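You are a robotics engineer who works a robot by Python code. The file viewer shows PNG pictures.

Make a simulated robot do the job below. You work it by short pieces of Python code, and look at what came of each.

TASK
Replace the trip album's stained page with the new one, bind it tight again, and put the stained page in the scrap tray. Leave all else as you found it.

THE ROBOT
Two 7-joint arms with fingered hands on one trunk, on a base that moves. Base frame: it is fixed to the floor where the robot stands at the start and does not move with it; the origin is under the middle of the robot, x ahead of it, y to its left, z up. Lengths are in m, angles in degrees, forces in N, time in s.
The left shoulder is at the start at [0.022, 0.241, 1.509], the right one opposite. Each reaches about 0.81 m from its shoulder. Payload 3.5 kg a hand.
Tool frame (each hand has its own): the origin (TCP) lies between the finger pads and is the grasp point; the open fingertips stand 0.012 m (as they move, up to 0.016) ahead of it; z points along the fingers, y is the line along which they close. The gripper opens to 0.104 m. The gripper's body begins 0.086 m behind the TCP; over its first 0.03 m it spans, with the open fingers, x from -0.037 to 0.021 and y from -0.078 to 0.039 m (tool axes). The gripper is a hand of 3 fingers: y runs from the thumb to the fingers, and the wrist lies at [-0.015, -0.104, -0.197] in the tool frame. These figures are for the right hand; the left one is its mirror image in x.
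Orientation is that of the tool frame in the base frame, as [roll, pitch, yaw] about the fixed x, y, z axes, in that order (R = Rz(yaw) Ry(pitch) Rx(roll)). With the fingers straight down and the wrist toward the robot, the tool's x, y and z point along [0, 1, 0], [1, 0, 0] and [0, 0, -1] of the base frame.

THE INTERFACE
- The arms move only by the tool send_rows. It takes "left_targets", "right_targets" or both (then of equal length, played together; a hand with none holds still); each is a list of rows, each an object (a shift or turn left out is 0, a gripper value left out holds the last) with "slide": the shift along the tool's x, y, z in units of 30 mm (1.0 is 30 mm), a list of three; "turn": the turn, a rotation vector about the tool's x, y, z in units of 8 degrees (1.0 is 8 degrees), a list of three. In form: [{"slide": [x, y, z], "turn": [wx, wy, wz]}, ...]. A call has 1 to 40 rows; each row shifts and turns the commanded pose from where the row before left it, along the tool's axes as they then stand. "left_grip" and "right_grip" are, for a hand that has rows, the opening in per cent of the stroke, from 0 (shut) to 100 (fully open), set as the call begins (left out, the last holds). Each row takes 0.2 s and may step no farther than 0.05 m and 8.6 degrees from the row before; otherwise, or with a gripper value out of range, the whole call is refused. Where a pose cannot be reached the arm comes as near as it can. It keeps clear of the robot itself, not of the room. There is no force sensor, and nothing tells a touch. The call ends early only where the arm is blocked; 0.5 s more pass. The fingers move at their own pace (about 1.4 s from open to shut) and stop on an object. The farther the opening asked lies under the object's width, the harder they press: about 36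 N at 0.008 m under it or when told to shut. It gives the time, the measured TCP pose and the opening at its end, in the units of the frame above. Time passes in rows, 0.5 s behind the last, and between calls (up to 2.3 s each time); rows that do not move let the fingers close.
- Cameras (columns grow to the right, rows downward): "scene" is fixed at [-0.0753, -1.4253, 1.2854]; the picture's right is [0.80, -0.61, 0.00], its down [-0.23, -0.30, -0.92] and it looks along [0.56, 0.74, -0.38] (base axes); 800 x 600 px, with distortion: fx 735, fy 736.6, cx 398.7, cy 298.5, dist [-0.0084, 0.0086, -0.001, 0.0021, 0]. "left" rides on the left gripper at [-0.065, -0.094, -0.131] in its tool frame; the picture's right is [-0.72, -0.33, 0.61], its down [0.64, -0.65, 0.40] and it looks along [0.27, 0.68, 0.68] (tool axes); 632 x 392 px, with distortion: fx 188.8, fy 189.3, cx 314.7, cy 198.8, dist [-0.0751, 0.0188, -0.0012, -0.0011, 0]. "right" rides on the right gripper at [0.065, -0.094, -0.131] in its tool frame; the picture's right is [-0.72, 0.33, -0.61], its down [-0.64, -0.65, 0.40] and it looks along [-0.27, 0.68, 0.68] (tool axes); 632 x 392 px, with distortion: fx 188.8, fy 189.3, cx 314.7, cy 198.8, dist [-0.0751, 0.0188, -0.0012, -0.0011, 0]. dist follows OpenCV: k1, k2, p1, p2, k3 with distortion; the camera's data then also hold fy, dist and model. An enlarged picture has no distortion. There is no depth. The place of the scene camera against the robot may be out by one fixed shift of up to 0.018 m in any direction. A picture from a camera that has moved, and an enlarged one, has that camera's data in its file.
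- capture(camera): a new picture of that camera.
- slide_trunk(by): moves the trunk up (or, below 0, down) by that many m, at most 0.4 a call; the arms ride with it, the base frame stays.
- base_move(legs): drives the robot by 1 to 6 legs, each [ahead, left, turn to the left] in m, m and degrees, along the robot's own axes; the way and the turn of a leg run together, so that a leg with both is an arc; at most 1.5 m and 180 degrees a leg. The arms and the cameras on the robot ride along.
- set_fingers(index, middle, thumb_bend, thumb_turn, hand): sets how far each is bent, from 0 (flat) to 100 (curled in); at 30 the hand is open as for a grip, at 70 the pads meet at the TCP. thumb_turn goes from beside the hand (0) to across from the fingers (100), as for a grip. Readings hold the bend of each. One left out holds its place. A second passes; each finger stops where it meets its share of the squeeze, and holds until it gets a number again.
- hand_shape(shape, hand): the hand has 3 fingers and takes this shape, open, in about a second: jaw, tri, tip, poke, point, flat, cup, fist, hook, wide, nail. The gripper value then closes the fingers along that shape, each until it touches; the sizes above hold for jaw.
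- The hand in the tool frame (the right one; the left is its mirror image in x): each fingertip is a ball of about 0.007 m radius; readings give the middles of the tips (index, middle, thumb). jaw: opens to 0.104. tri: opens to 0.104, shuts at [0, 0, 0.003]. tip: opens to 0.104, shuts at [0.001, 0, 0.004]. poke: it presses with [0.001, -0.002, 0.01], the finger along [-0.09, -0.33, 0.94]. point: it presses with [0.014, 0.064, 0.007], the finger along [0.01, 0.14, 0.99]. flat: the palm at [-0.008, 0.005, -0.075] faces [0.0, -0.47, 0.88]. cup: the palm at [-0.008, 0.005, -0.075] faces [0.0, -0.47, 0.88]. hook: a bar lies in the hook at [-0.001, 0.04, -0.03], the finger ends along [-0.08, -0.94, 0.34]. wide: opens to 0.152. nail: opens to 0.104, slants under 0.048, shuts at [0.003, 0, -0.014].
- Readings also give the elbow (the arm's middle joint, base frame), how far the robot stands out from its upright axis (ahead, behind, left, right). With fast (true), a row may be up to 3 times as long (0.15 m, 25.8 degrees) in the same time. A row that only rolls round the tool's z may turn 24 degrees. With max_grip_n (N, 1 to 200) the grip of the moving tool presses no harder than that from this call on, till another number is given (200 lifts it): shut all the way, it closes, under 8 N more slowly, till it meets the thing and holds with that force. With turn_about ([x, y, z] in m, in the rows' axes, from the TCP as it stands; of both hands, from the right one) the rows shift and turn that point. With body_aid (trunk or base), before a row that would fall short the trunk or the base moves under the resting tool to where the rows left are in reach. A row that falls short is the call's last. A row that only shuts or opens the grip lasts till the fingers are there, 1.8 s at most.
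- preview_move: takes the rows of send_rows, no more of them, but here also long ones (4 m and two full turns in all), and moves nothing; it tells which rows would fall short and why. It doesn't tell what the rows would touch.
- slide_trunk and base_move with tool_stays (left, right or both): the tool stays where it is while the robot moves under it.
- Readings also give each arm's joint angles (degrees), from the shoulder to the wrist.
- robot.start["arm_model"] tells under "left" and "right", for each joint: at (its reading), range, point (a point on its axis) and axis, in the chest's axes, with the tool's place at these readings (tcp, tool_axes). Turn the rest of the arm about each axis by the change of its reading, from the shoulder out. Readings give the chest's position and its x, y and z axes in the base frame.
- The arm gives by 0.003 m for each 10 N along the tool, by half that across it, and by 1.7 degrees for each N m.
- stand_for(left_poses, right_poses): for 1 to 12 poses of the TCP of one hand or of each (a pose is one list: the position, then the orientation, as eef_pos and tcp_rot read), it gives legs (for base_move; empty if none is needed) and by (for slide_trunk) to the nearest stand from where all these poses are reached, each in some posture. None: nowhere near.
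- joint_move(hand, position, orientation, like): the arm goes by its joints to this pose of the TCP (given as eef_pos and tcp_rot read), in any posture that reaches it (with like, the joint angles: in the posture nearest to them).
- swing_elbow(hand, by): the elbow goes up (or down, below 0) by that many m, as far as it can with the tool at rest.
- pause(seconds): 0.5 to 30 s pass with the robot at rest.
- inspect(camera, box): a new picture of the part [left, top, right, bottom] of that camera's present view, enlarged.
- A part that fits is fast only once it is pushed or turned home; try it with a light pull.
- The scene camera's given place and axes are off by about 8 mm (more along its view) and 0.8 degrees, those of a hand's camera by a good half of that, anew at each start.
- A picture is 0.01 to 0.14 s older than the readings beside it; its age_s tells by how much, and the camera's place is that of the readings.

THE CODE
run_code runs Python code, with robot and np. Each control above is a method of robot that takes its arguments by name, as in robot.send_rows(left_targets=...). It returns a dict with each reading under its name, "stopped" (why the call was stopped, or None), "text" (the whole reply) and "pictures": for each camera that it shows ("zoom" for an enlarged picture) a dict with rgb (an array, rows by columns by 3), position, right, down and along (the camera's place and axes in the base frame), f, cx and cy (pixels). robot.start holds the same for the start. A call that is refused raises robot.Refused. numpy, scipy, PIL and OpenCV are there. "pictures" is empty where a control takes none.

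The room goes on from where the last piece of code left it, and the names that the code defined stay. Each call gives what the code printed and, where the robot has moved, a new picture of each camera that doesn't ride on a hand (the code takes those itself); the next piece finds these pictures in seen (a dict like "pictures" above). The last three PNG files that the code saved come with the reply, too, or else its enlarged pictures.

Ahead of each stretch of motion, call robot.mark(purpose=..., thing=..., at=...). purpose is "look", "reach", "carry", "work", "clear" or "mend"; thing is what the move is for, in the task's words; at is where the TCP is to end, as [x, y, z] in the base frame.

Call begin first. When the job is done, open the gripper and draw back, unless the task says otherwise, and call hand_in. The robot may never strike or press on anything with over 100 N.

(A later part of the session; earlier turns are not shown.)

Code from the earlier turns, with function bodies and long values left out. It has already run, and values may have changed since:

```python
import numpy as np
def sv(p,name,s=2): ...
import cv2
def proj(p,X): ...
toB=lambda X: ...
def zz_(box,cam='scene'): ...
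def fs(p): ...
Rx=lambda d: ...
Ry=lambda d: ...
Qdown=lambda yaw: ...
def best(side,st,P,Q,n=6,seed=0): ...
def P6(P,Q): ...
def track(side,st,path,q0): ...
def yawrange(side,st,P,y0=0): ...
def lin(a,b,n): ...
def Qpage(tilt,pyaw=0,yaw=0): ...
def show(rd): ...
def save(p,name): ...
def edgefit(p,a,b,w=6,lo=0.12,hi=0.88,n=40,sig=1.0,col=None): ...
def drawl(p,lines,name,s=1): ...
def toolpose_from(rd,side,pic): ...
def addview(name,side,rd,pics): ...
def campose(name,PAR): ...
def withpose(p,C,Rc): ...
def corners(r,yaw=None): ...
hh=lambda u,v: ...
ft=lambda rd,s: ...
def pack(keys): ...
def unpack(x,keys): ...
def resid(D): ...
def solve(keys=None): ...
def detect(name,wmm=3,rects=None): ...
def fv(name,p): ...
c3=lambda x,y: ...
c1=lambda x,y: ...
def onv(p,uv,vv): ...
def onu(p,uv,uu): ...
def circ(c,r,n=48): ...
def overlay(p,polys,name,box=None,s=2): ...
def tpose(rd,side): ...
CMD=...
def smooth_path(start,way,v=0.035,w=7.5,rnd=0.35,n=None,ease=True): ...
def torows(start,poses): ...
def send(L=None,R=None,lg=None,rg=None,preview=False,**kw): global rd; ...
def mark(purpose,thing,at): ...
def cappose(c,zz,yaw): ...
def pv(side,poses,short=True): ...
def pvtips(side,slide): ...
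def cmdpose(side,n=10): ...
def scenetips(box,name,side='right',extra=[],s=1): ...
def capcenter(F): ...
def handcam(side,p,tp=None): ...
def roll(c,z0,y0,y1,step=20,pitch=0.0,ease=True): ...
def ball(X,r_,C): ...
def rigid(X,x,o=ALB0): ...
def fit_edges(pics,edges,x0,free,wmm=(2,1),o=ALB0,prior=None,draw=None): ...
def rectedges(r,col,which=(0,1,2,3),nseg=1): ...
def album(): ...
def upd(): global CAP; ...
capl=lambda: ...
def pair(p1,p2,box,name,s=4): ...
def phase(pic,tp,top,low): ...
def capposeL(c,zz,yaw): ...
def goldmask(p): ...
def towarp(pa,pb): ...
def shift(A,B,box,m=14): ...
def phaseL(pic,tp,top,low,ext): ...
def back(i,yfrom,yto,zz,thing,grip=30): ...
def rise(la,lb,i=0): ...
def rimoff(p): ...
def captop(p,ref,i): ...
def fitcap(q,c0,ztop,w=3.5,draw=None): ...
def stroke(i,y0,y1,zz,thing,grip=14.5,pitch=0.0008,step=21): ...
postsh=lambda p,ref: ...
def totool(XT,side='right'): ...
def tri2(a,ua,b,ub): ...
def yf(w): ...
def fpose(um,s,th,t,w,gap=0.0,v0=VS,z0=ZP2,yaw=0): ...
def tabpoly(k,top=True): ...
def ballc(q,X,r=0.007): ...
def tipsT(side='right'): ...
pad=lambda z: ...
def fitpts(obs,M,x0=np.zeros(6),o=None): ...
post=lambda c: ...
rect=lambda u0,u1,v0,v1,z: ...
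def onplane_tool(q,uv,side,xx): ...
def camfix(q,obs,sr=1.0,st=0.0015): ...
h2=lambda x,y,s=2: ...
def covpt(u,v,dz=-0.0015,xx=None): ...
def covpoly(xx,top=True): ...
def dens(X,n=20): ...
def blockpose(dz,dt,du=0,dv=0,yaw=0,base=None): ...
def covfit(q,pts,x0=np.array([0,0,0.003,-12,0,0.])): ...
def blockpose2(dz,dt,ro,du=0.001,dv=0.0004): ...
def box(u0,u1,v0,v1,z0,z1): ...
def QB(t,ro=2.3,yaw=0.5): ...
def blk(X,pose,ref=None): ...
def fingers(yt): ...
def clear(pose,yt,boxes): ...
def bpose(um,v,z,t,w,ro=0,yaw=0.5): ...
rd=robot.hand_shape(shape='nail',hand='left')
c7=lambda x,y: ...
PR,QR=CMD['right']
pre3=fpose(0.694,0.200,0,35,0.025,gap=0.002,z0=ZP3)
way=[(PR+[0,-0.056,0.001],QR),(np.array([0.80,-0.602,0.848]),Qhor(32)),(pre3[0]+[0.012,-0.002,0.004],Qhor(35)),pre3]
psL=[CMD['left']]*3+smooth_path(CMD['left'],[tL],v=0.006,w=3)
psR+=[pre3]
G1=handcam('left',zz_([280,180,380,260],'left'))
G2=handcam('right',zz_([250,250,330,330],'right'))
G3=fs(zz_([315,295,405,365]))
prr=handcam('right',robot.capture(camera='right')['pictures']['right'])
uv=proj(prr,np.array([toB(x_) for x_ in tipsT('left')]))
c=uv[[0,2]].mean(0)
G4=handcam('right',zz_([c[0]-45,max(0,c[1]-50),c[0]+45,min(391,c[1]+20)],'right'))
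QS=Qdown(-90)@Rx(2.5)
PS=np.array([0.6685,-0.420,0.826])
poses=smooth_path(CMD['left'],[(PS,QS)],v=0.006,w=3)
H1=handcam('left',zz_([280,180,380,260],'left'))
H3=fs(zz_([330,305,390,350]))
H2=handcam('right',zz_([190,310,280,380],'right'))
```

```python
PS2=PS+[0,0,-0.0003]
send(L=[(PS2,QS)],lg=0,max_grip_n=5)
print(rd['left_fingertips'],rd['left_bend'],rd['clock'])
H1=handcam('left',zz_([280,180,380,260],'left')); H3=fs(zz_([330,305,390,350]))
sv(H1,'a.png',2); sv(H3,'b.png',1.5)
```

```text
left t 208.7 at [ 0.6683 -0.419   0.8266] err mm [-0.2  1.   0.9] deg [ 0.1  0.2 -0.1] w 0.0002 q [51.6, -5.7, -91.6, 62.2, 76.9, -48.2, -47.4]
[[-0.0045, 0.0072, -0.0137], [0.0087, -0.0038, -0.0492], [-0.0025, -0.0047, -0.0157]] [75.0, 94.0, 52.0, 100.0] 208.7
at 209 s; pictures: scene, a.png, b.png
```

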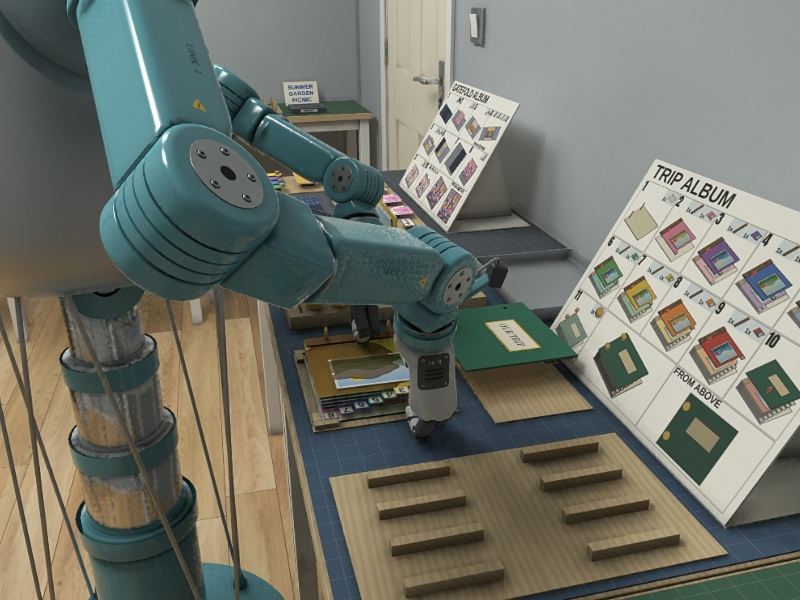

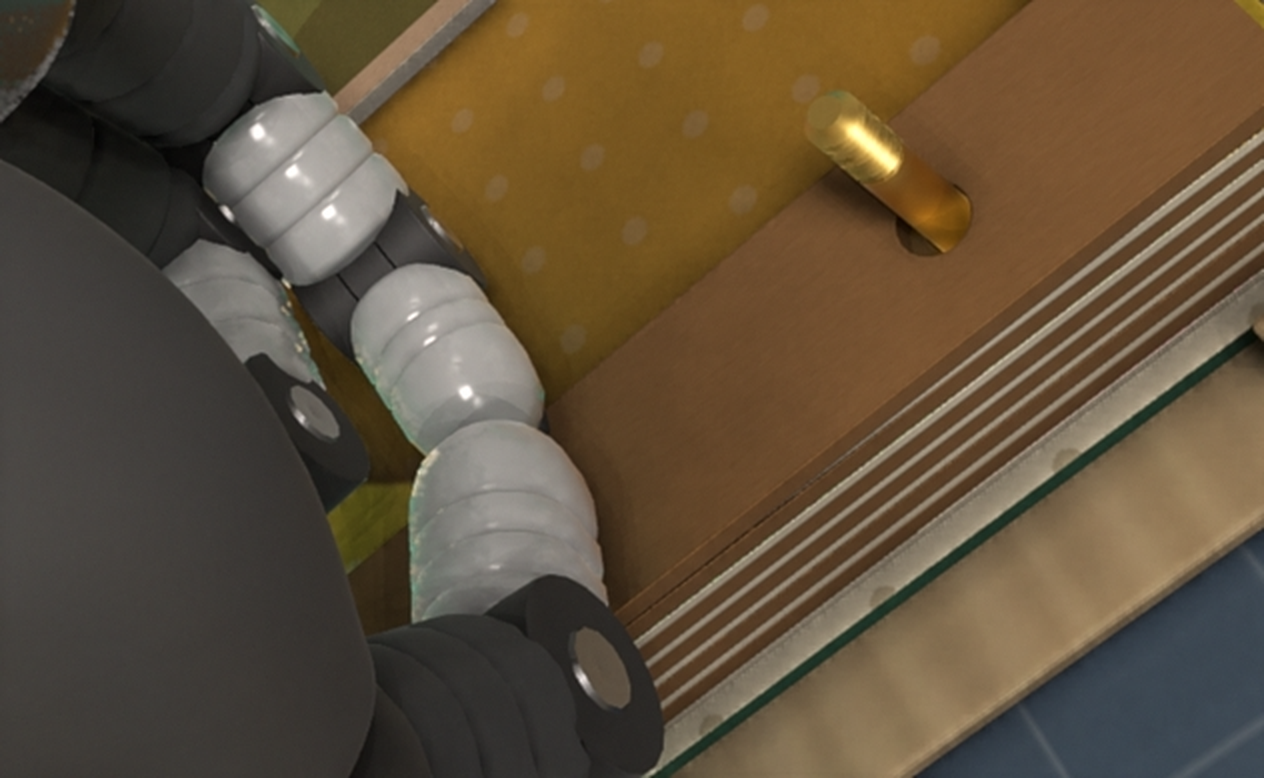

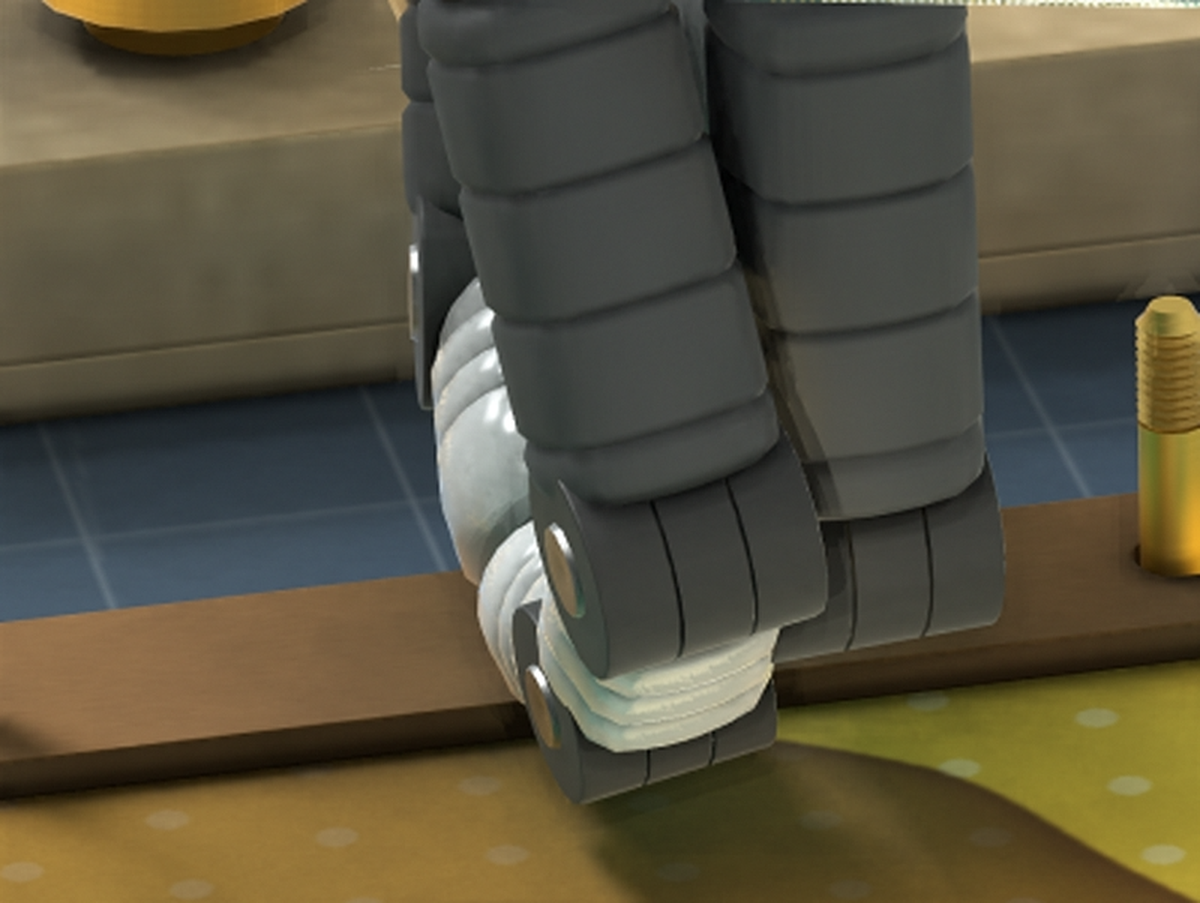

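```python
QS=Qdown(-90)@Rx(1.0); PS=np.array([0.6695,-0.4183,0.8237])
mark('mend','spacer strip on the stained page',PS)
send(L=[(PS2+[0,0,0.002],CMD['left'][1])])
send(L=[(PS+[0,0,0.004],QS),(PS+[0,0,0.004],QS),(PS+[0,0,0.0035],QS),(PS+[0,0,0.0015],QS),(PS,QS)],lg=22)
print(rd['left_fingertips'],rd['left_bend'],rd['clock'])
H1=handcam('left',zz_([280,180,380,260],'left')); H3=fs(zz_([330,305,390,350]))
overlay(H1,[ballc(H1,x_) for x_ in tipsT('left')[[0,2]]],'a.png',s=2); overlay(H3,[ballc(H3,x_) for x_ in tipsT('left')[[0,2]]],'b.png',s=1.5)
```

```text
left t 209.4 at [ 0.6681 -0.4193  0.8266] err mm [-0.4  0.7 -1.1] deg [ 0.1  0.2 -0.1] w 0.0002 q [51.7, -5.6, -91.6, 62.5, 76.8, -48.3, -47.2]
left t 211.0 at [ 0.6686 -0.4176  0.8238] err mm [-0.9  0.7  0.1] deg [ 0.3 -0.2  0. ] w 0.0223 q [50.8, -4.7, -90.9, 62.6, 77.6, -47.1, -49.4]
[[-0.0019, 0.0186, -0.0144], [0.0088, -0.0047, -0.0472], [-0.002, -0.0187, -0.0147]] [72.0, 93.0, 50.0, 100.0] 211.0
at 211 s; pictures: scene, a.png, b.png
```

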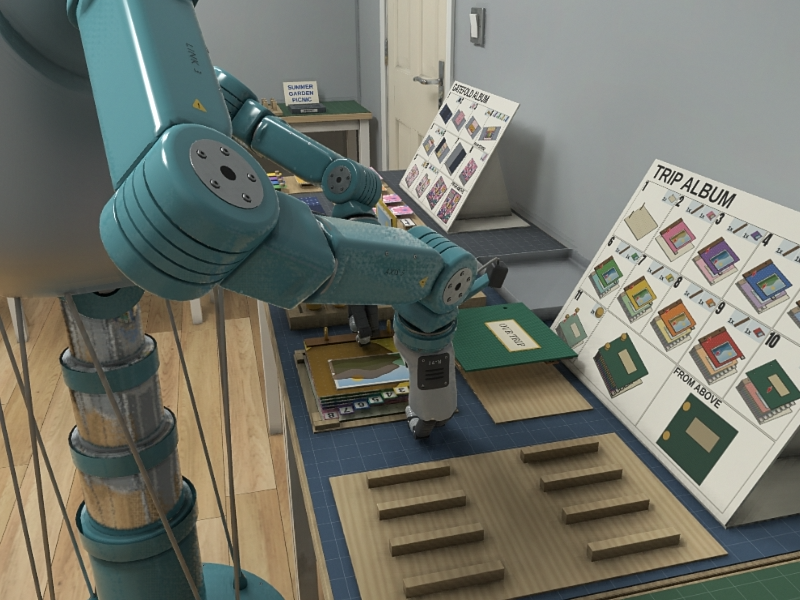

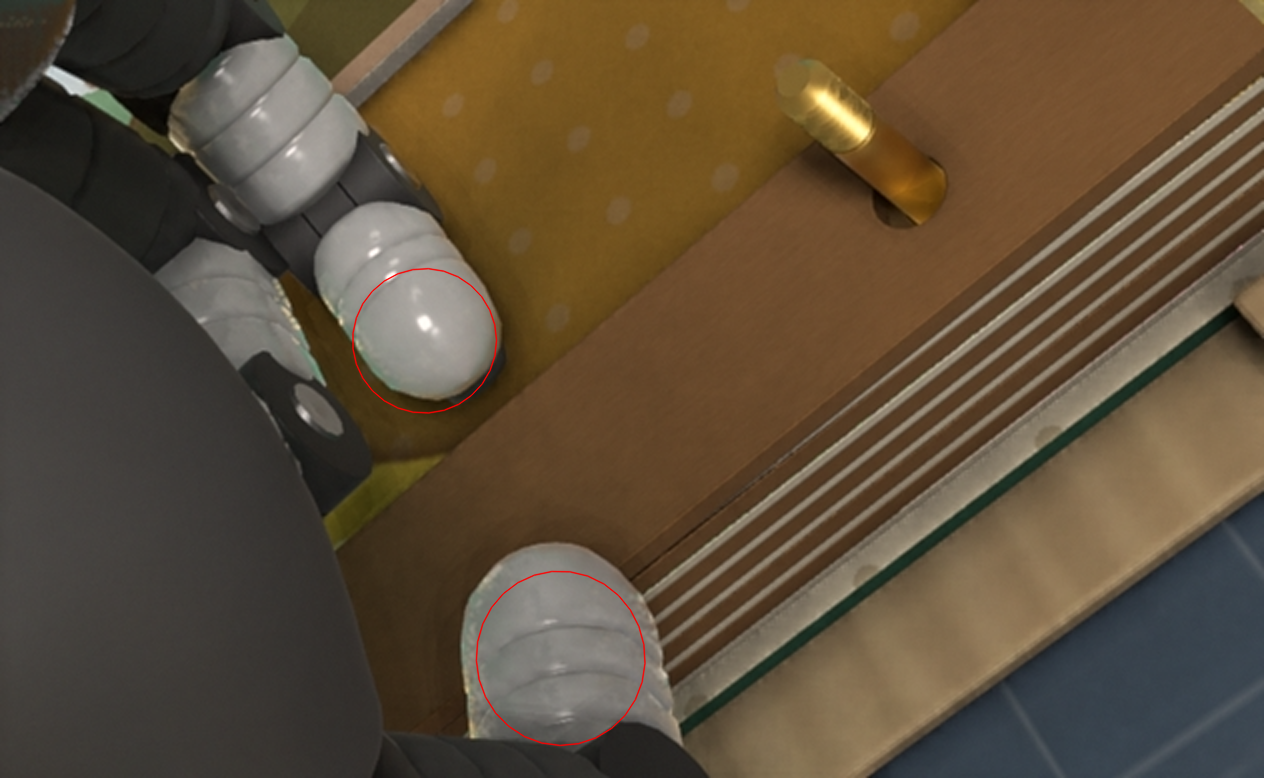

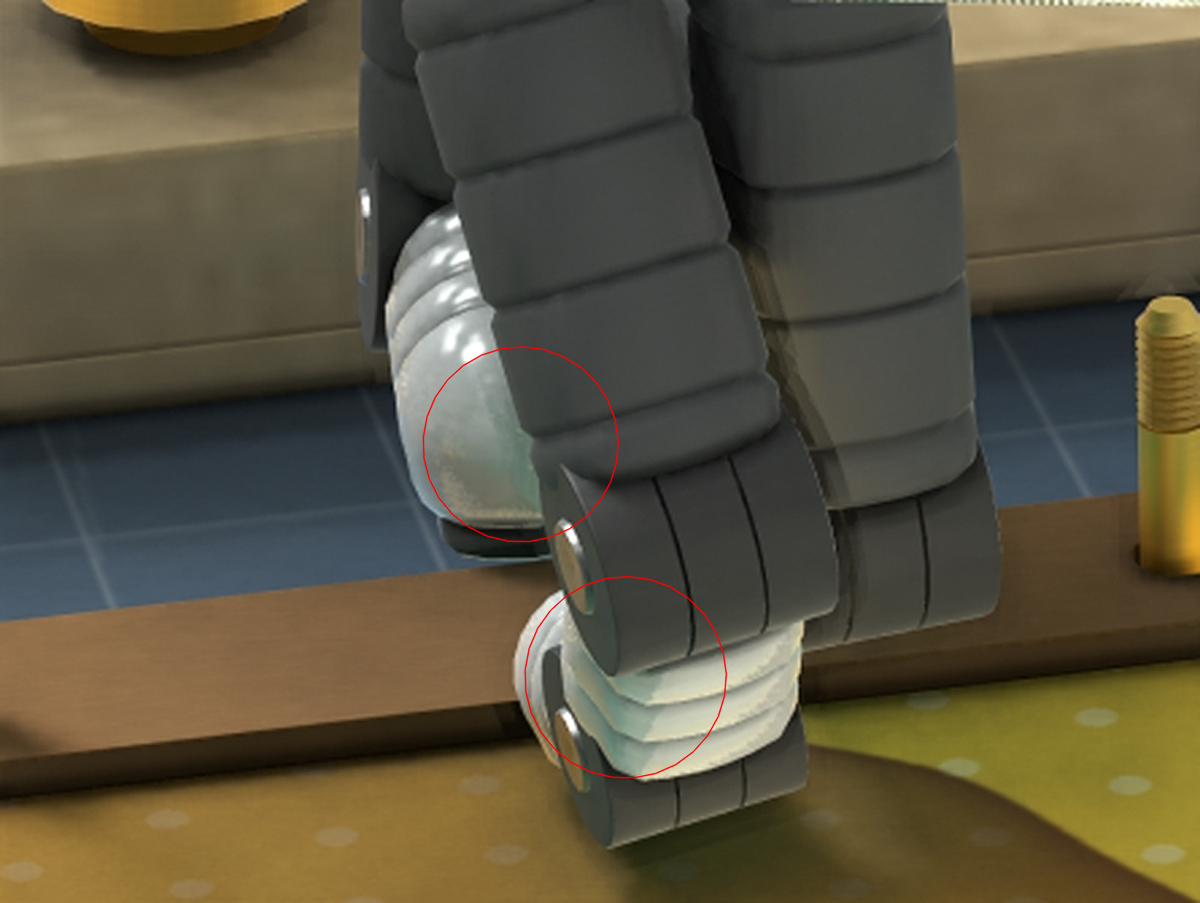

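```python
Hp=H1; H3p=H3
PS=PS+[0.0008,0,-0.0013]
send(L=[(PS,QS)])
print(rd['left_fingertips'],rd['left_bend'],rd['clock'])
H1=handcam('left',zz_([280,180,380,260],'left')); H3=fs(zz_([330,305,390,350]))
def sh2(a,b,box):
    A_=cv2.cvtColor(a['rgb'],cv2.COLOR_RGB2GRAY).astype(np.float32);B_=cv2.cvtColor(b['rgb'],cv2.COLOR_RGB2GRAY).astype(np.float32)
    x0,y0,x1,y1=[int(k) for k in box]; m=14; X0,Y0=max(0,x0-m),max(0,y0-m)
    r=cv2.matchTemplate(B_[Y0:y1+m,X0:x1+m],A_[y0:y1,x0:x1],cv2.TM_CCOEFF_NORMED); j,i=np.unravel_index(r.argmax(),r.shape)
    sub=lambda a,b,c:0.5*(a-c)/(a-2*b+c)
    dx=sub(r[j,i-1],r[j,i],r[j,i+1]) if 0<i<r.shape[1]-1 else 0; dy=sub(r[j-1,i],r[j,i],r[j+1,i]) if 0<j<r.shape[0]-1 else 0
    return np.round([X0+i+dx-x0,Y0+j+dy-y0,r.max()],2)
print('index',sh2(Hp,H1,(165,105,245,190)),'thumb',sh2(Hp,H1,(240,285,320,345)),'post',sh2(Hp,H1,(385,25,480,120)),'dots',sh2(Hp,H1,(250,25,375,120)))
print('scene thumb',sh2(H3p,H3,(270,290,350,372)),'index dip',sh2(H3p,H3,(365,460,480,565)),'mid',sh2(H3p,H3,(570,290,660,420)))
sv(H1,'a.png',2); sv(H3,'b.png',1.5)
```

```text
left t 211.4 at [ 0.67   -0.417   0.8239] err mm [-0.3  1.3  1.5] deg [ 0.2 -0.2  0.1] w 0.0224 q [50.8, -4.8, -90.7, 62.0, 77.9, -47.1, -50.0]
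[[-0.002, 0.0178, -0.014], [0.0088, -0.0047, -0.0472], [-0.002, -0.0187, -0.0147]] [72.0, 93.0, 50.0, 100.0] 211.4
index [-0.02 -0.05  1.  ] thumb [ 0.11 -0.07  0.95] post [  1.17 -10.9    0.98] dots [ 0.24 -8.52  0.93]
scene thumb [11.92  9.43  0.96] index dip [13.25 10.3   0.99] mid [13.05 10.64  0.98]
at 211 s; pictures: scene, a.png, b.png
```

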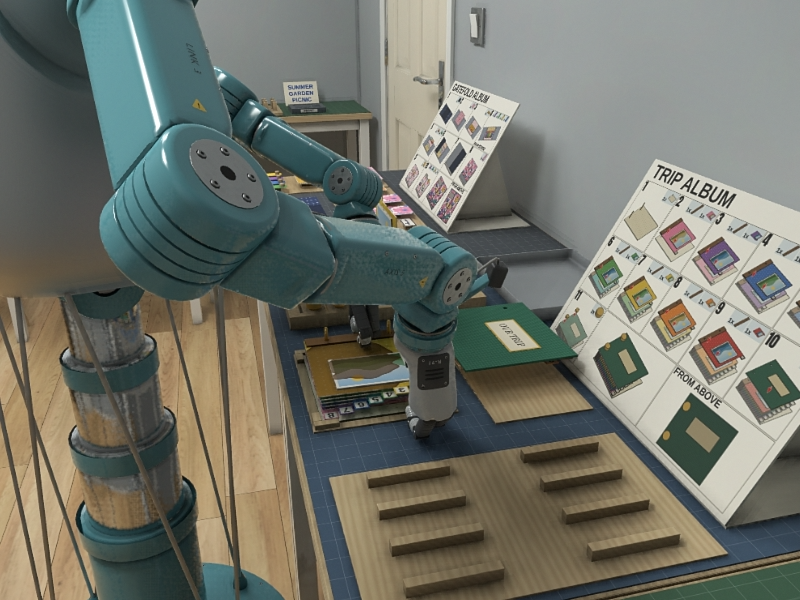

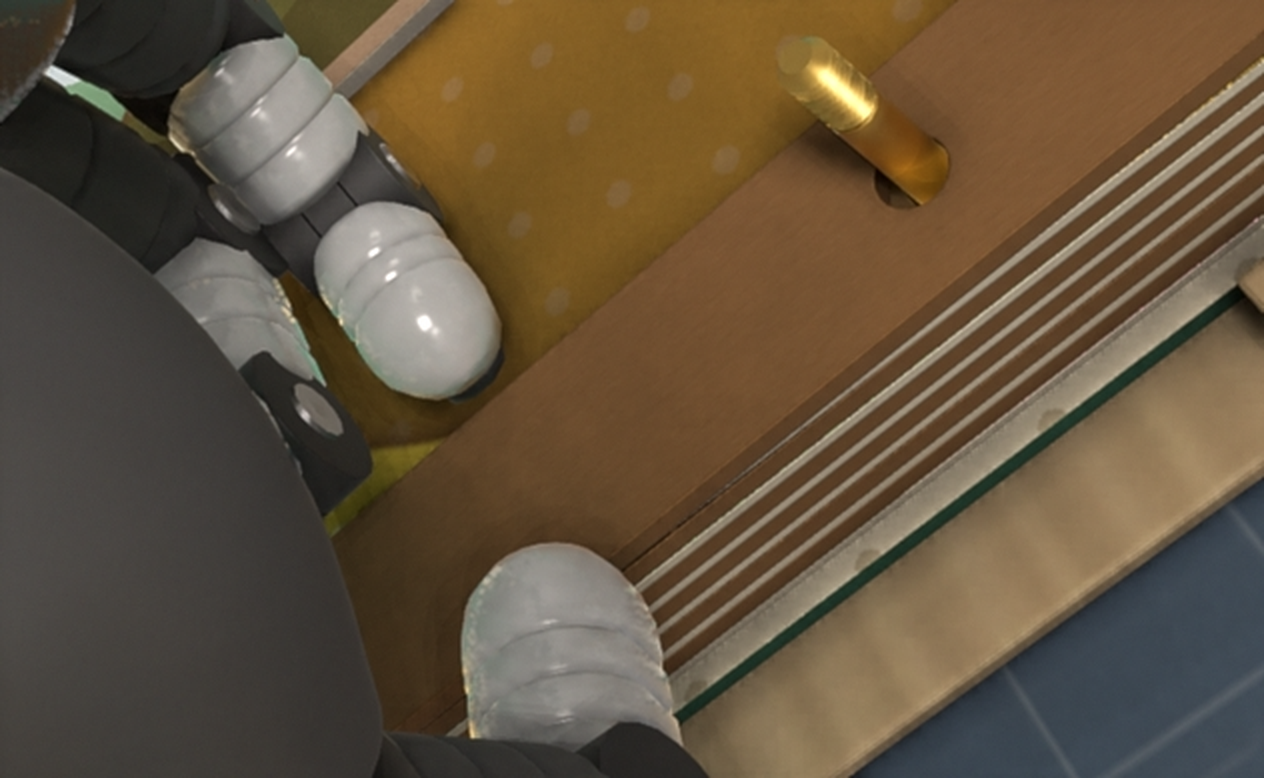

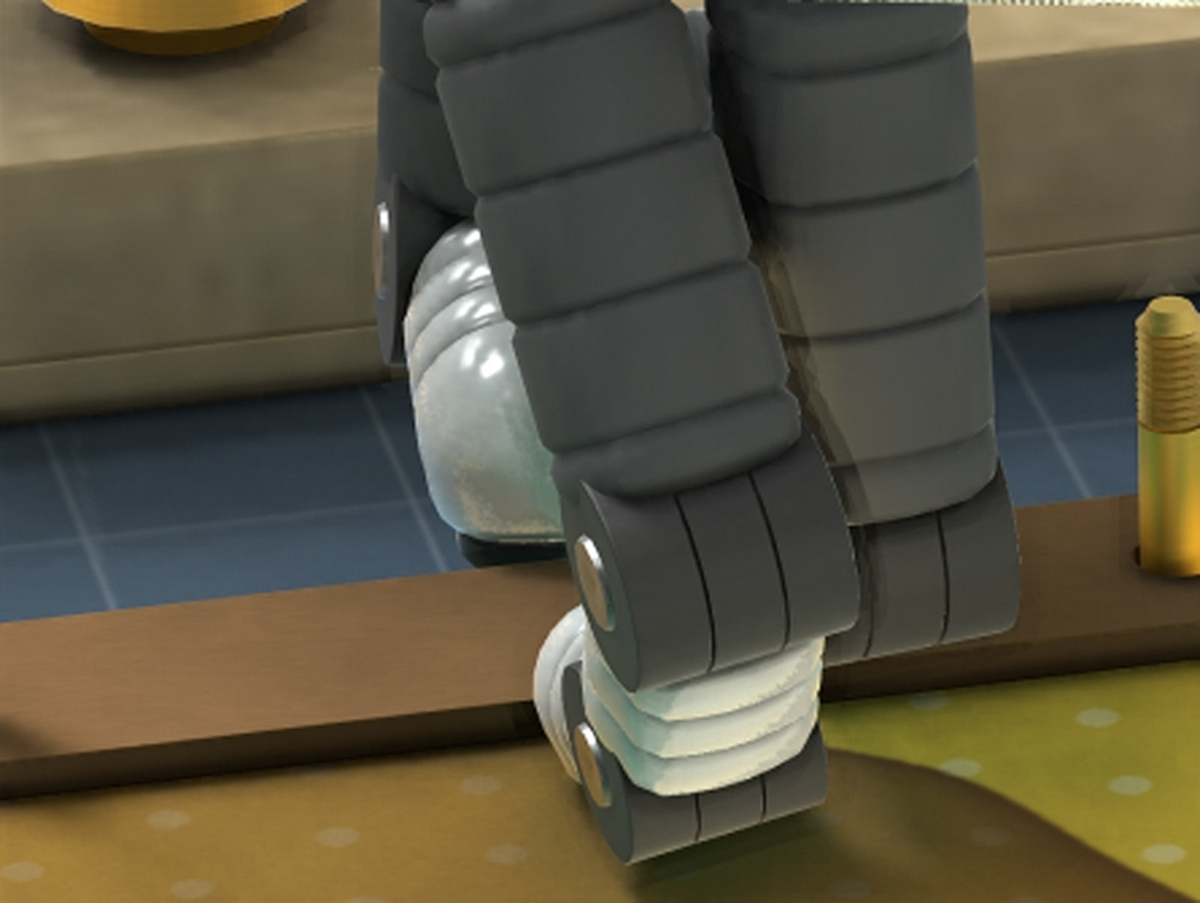

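```python
P_,Q_=CMD['left']; piv=P_+Q_@np.array([0,0.0165,-0.0045])
QS=Qdown(-90)@Rx(4.3); PS=piv-QS@np.array([0,0.0165,-0.0045])+[0,-0.001,-0.0001]; print(PS)
send(L=[(PS,QS)])
H3a=fs(zz_([330,305,390,350]))
send(L=[(PS,QS)],lg=0,max_grip_n=5)
print(rd['left_fingertips'],rd['left_bend'],rd['clock'])
H1=handcam('left',zz_([280,180,380,260],'left')); H3=fs(zz_([330,305,390,350]))
sv(H3a,'a.png',1.2); sv(H1,'b.png',2); sv(H3,'c.png',1.5)
```

```text
[ 0.6703 -0.4191  0.8233]
left t 212.1 at [ 0.6699 -0.418   0.8238] err mm [-0.4  1.1  0.5] deg [-0.1 -0.1  0.1] w 0.0224 q [52.7, -6.5, -93.7, 61.7, 76.7, -47.6, -45.7]
left t 213.3 at [ 0.6692 -0.4189  0.8238] err mm [-1.1  0.2  0.5] deg [-0.1 -0.1 -0.1] w 0.017 q [52.8, -6.5, -93.8, 61.8, 76.6, -47.8, -45.5]
[[-0.0035, 0.0144, -0.0144], [0.0094, -0.0034, -0.0512], [-0.0019, -0.017, -0.0158]] [73.0, 96.0, 50.0, 100.0] 213.3
at 213 s; pictures: scene, a.png, b.png, c.png
```

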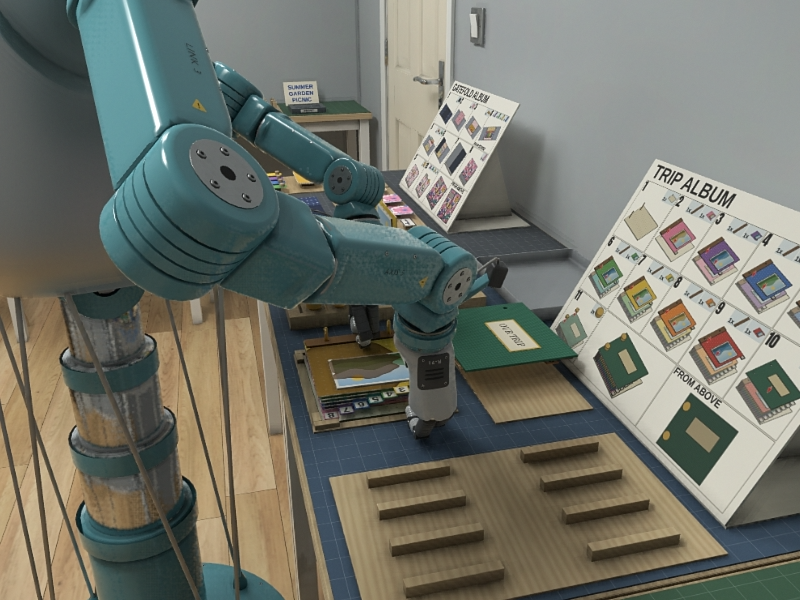

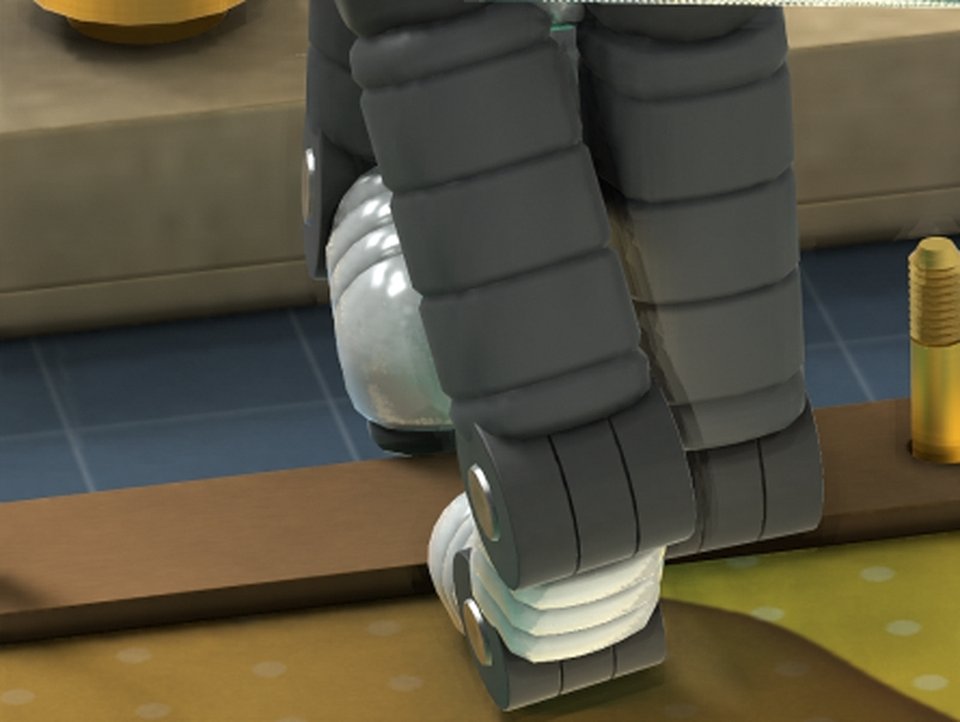

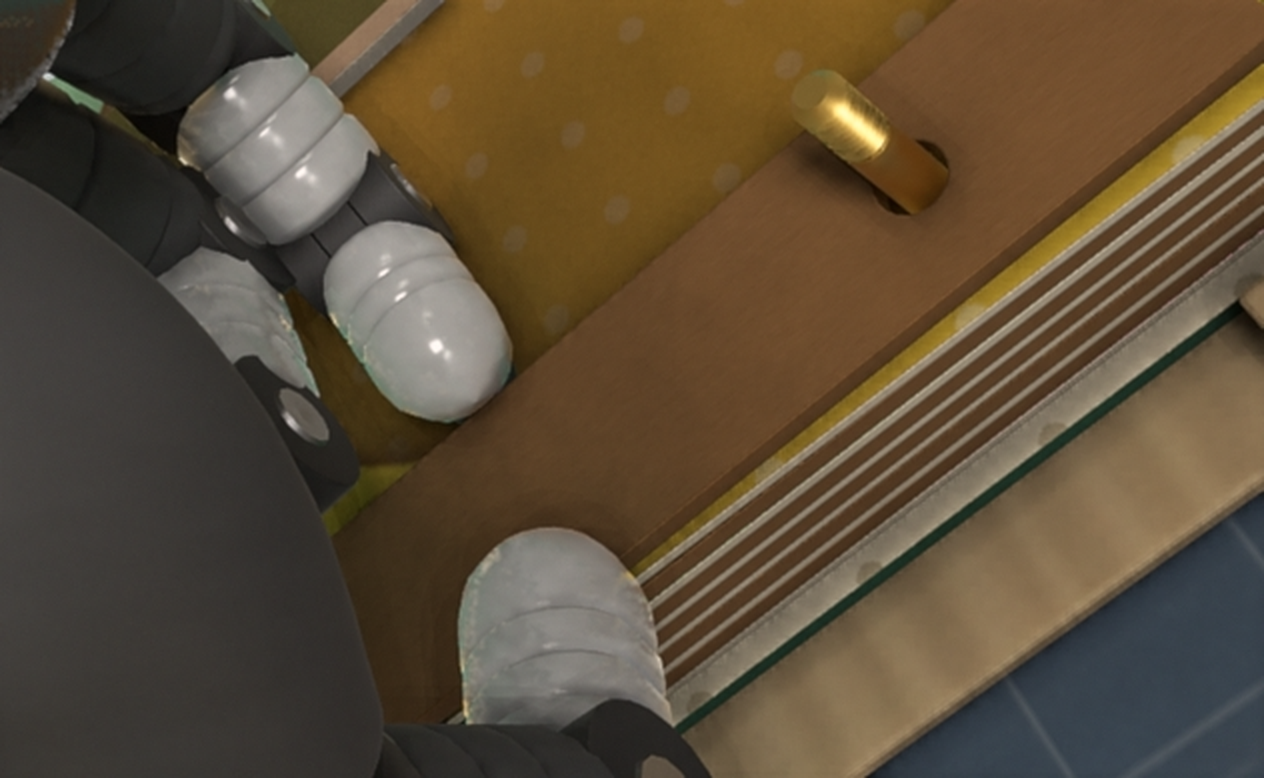

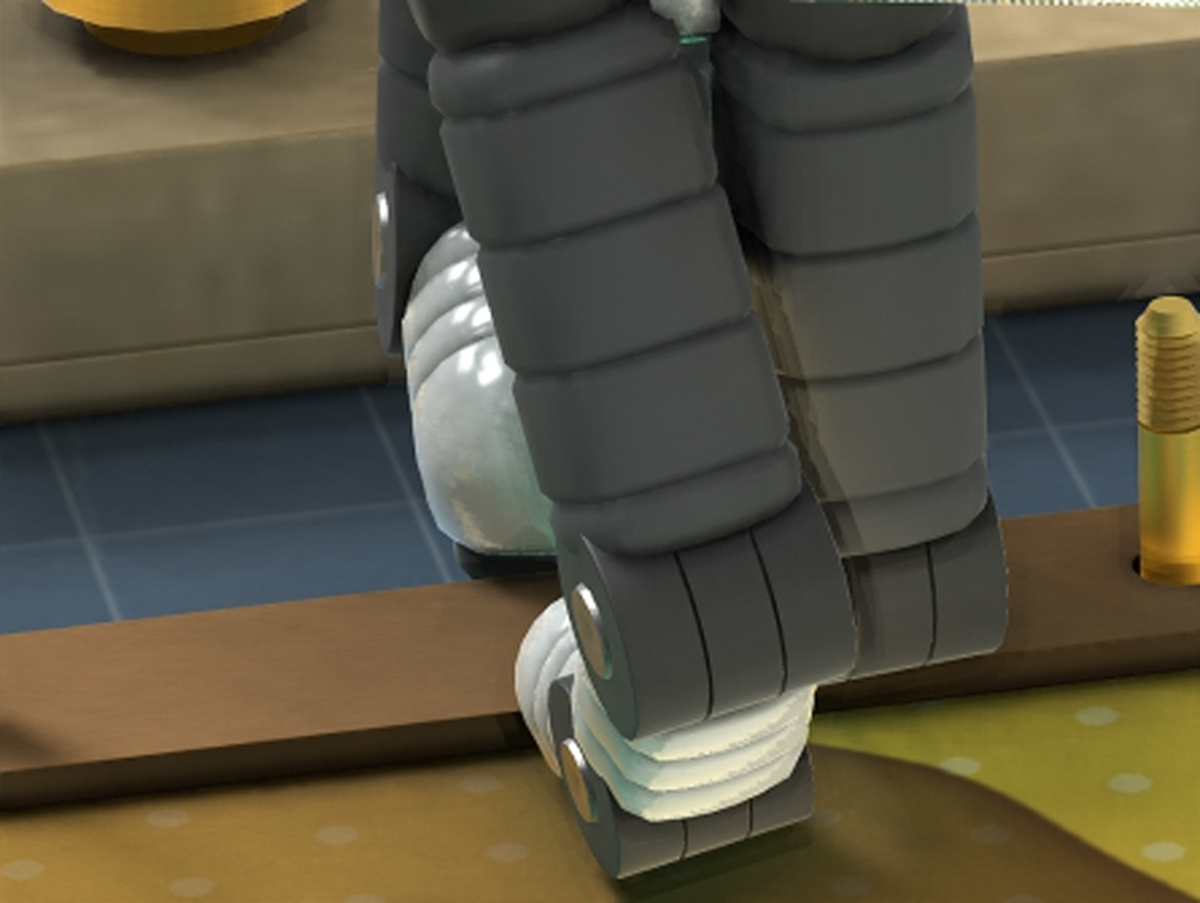

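```python
poses=[(PS+[0,0.0005,0.0007],QS),(PS+[0,0.001,0.0025],QS),(PS+[0,0.0011,0.005],QS),(PS+[0,0.0011,0.007],QS)]
mark('carry','spacer strip',poses[-1][0])
send(L=poses)
print(rd['left_fingertips'],rd['left_bend'],rd['clock'])
H1=handcam('left',zz_([280,160,420,270],'left')); H3=fs(zz_([295,305,405,365]))
sv(H1,'b.png',2); sv(H3,'c.png',1.5)
```

```text
left t 214.5 at [ 0.6709 -0.4155  0.8308] err mm [0.6 2.5 0.5] deg [ 0.1 -0.1  0. ] w 0.0164 q [53.5, -6.1, -93.5, 63.0, 76.4, -48.5, -44.5]
[[-0.0027, 0.0162, -0.0129], [0.0085, -0.0028, -0.0572], [-0.0019, -0.017, -0.0158]] [73.0, 100.0, 50.0, 100.0] 214.5
at 215 s; pictures: scene, b.png, c.png
```

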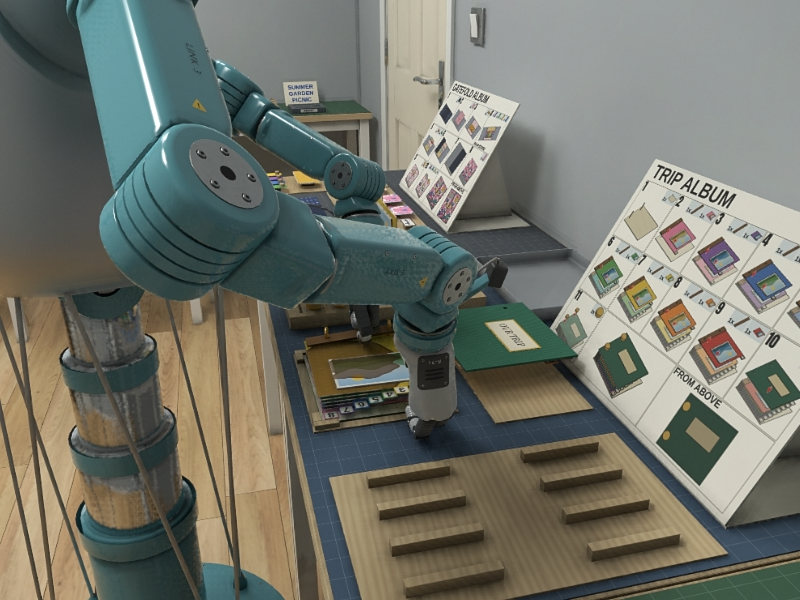

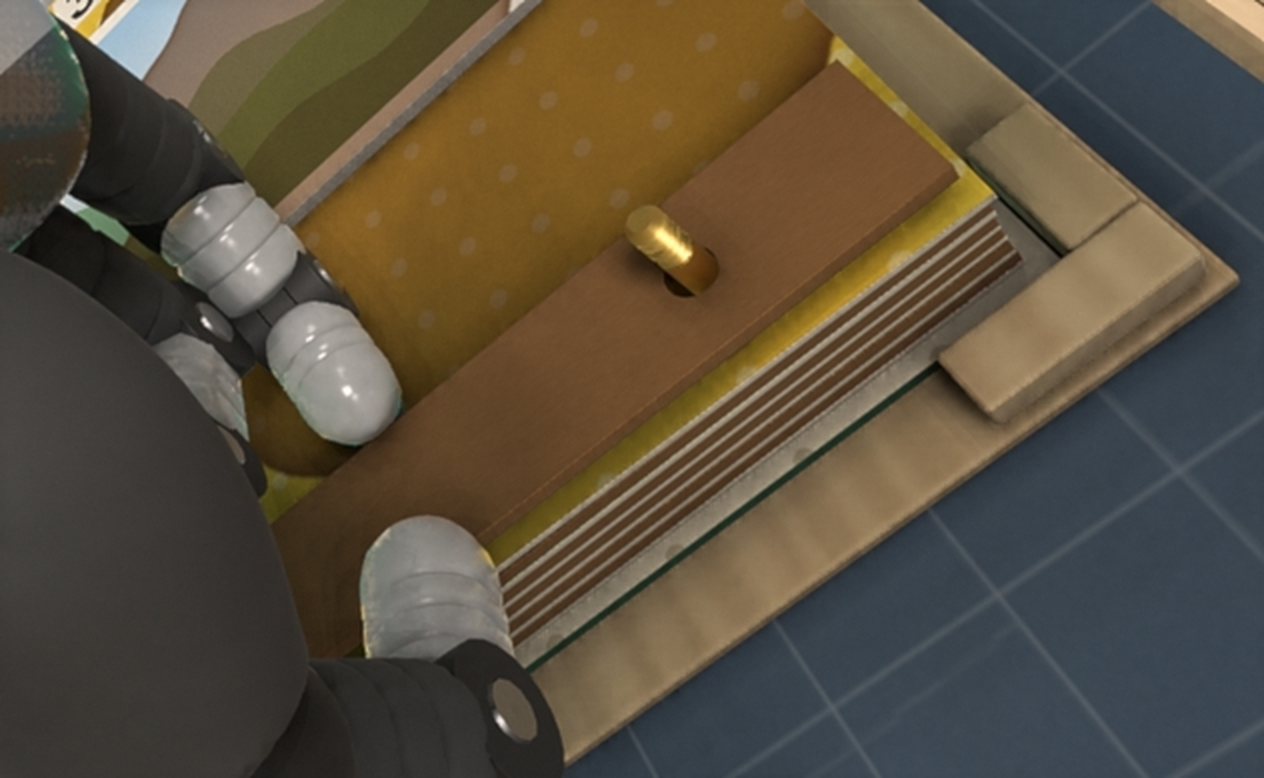

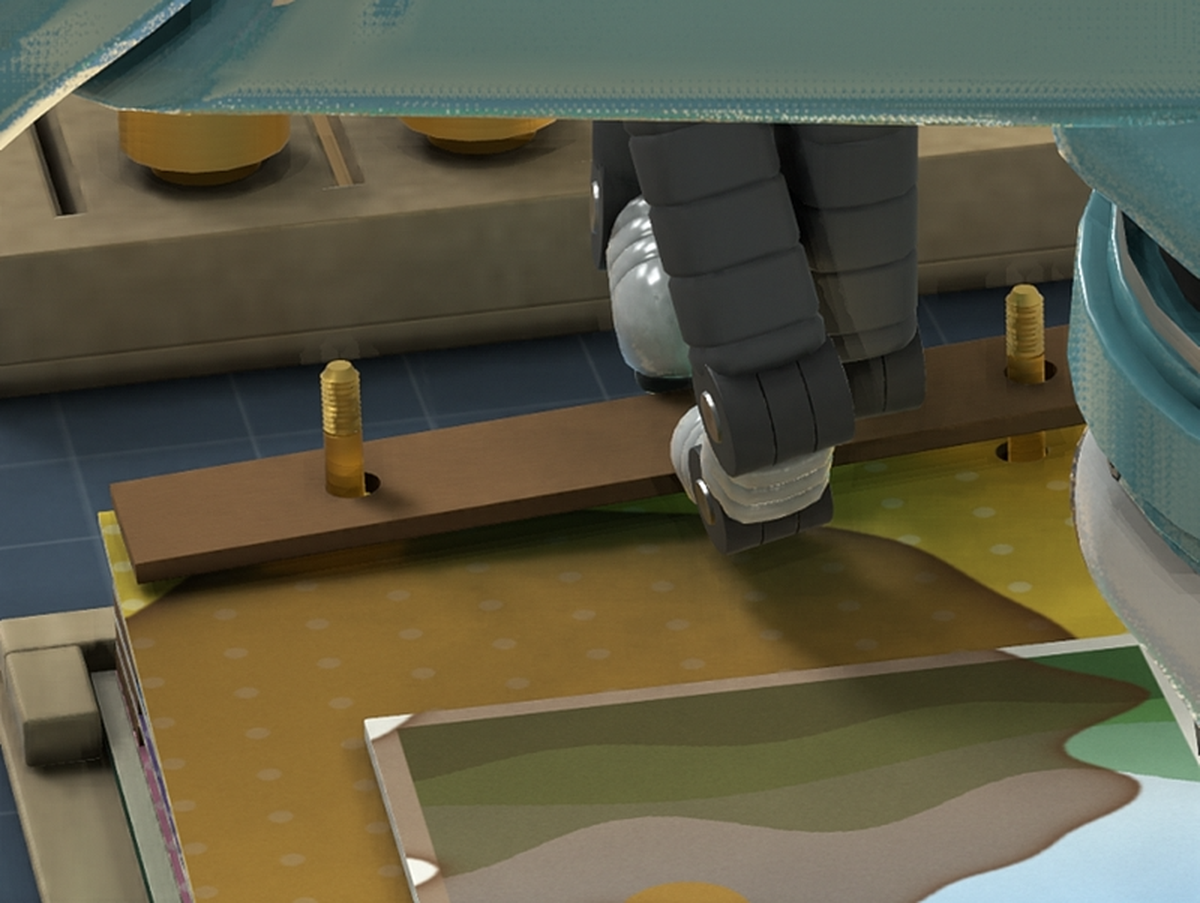

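```python
P_,Q_=CMD['left']; piv=P_+Q_@np.array([-0.003,0,-0.007])
def sp_pose(dz,ro,du=-0.0006,dv=0.0):
    Q=Ry(ro)@Q_; return piv+[du,dv,dz]-Q@np.array([-0.003,0,-0.007]),Q
poses=[sp_pose(0.0015,1.2,-0.0003),sp_pose(0.005,2.8),sp_pose(0.010,3.4),sp_pose(0.016,3.4),sp_pose(0.022,3.4),sp_pose(0.026,3.4)]
mark('carry','spacer strip',poses[-1][0])
send(L=poses)
print(rd['left_fingertips'],rd['left_bend'],rd['clock'])
H1=handcam('left',zz_([280,160,420,270],'left')); H3=fs(zz_([295,295,405,360]))
sv(H1,'b.png',2); sv(H3,'c.png',1.5)
```

```text
left t 216.2 at [ 0.6682 -0.4186  0.8549] err mm [-1.1 -0.6 -1.2] deg [ 0.1  0.2 -0.1] w 0.017 q [55.6, -6.2, -91.4, 64.5, 79.6, -53.5, -43.3]
[[-0.0033, 0.0151, -0.0141], [0.0085, -0.0028, -0.0572], [-0.0032, -0.0171, -0.0139]] [73.0, 100.0, 50.0, 100.0] 216.2
at 216 s; pictures: scene, b.png, c.png
```

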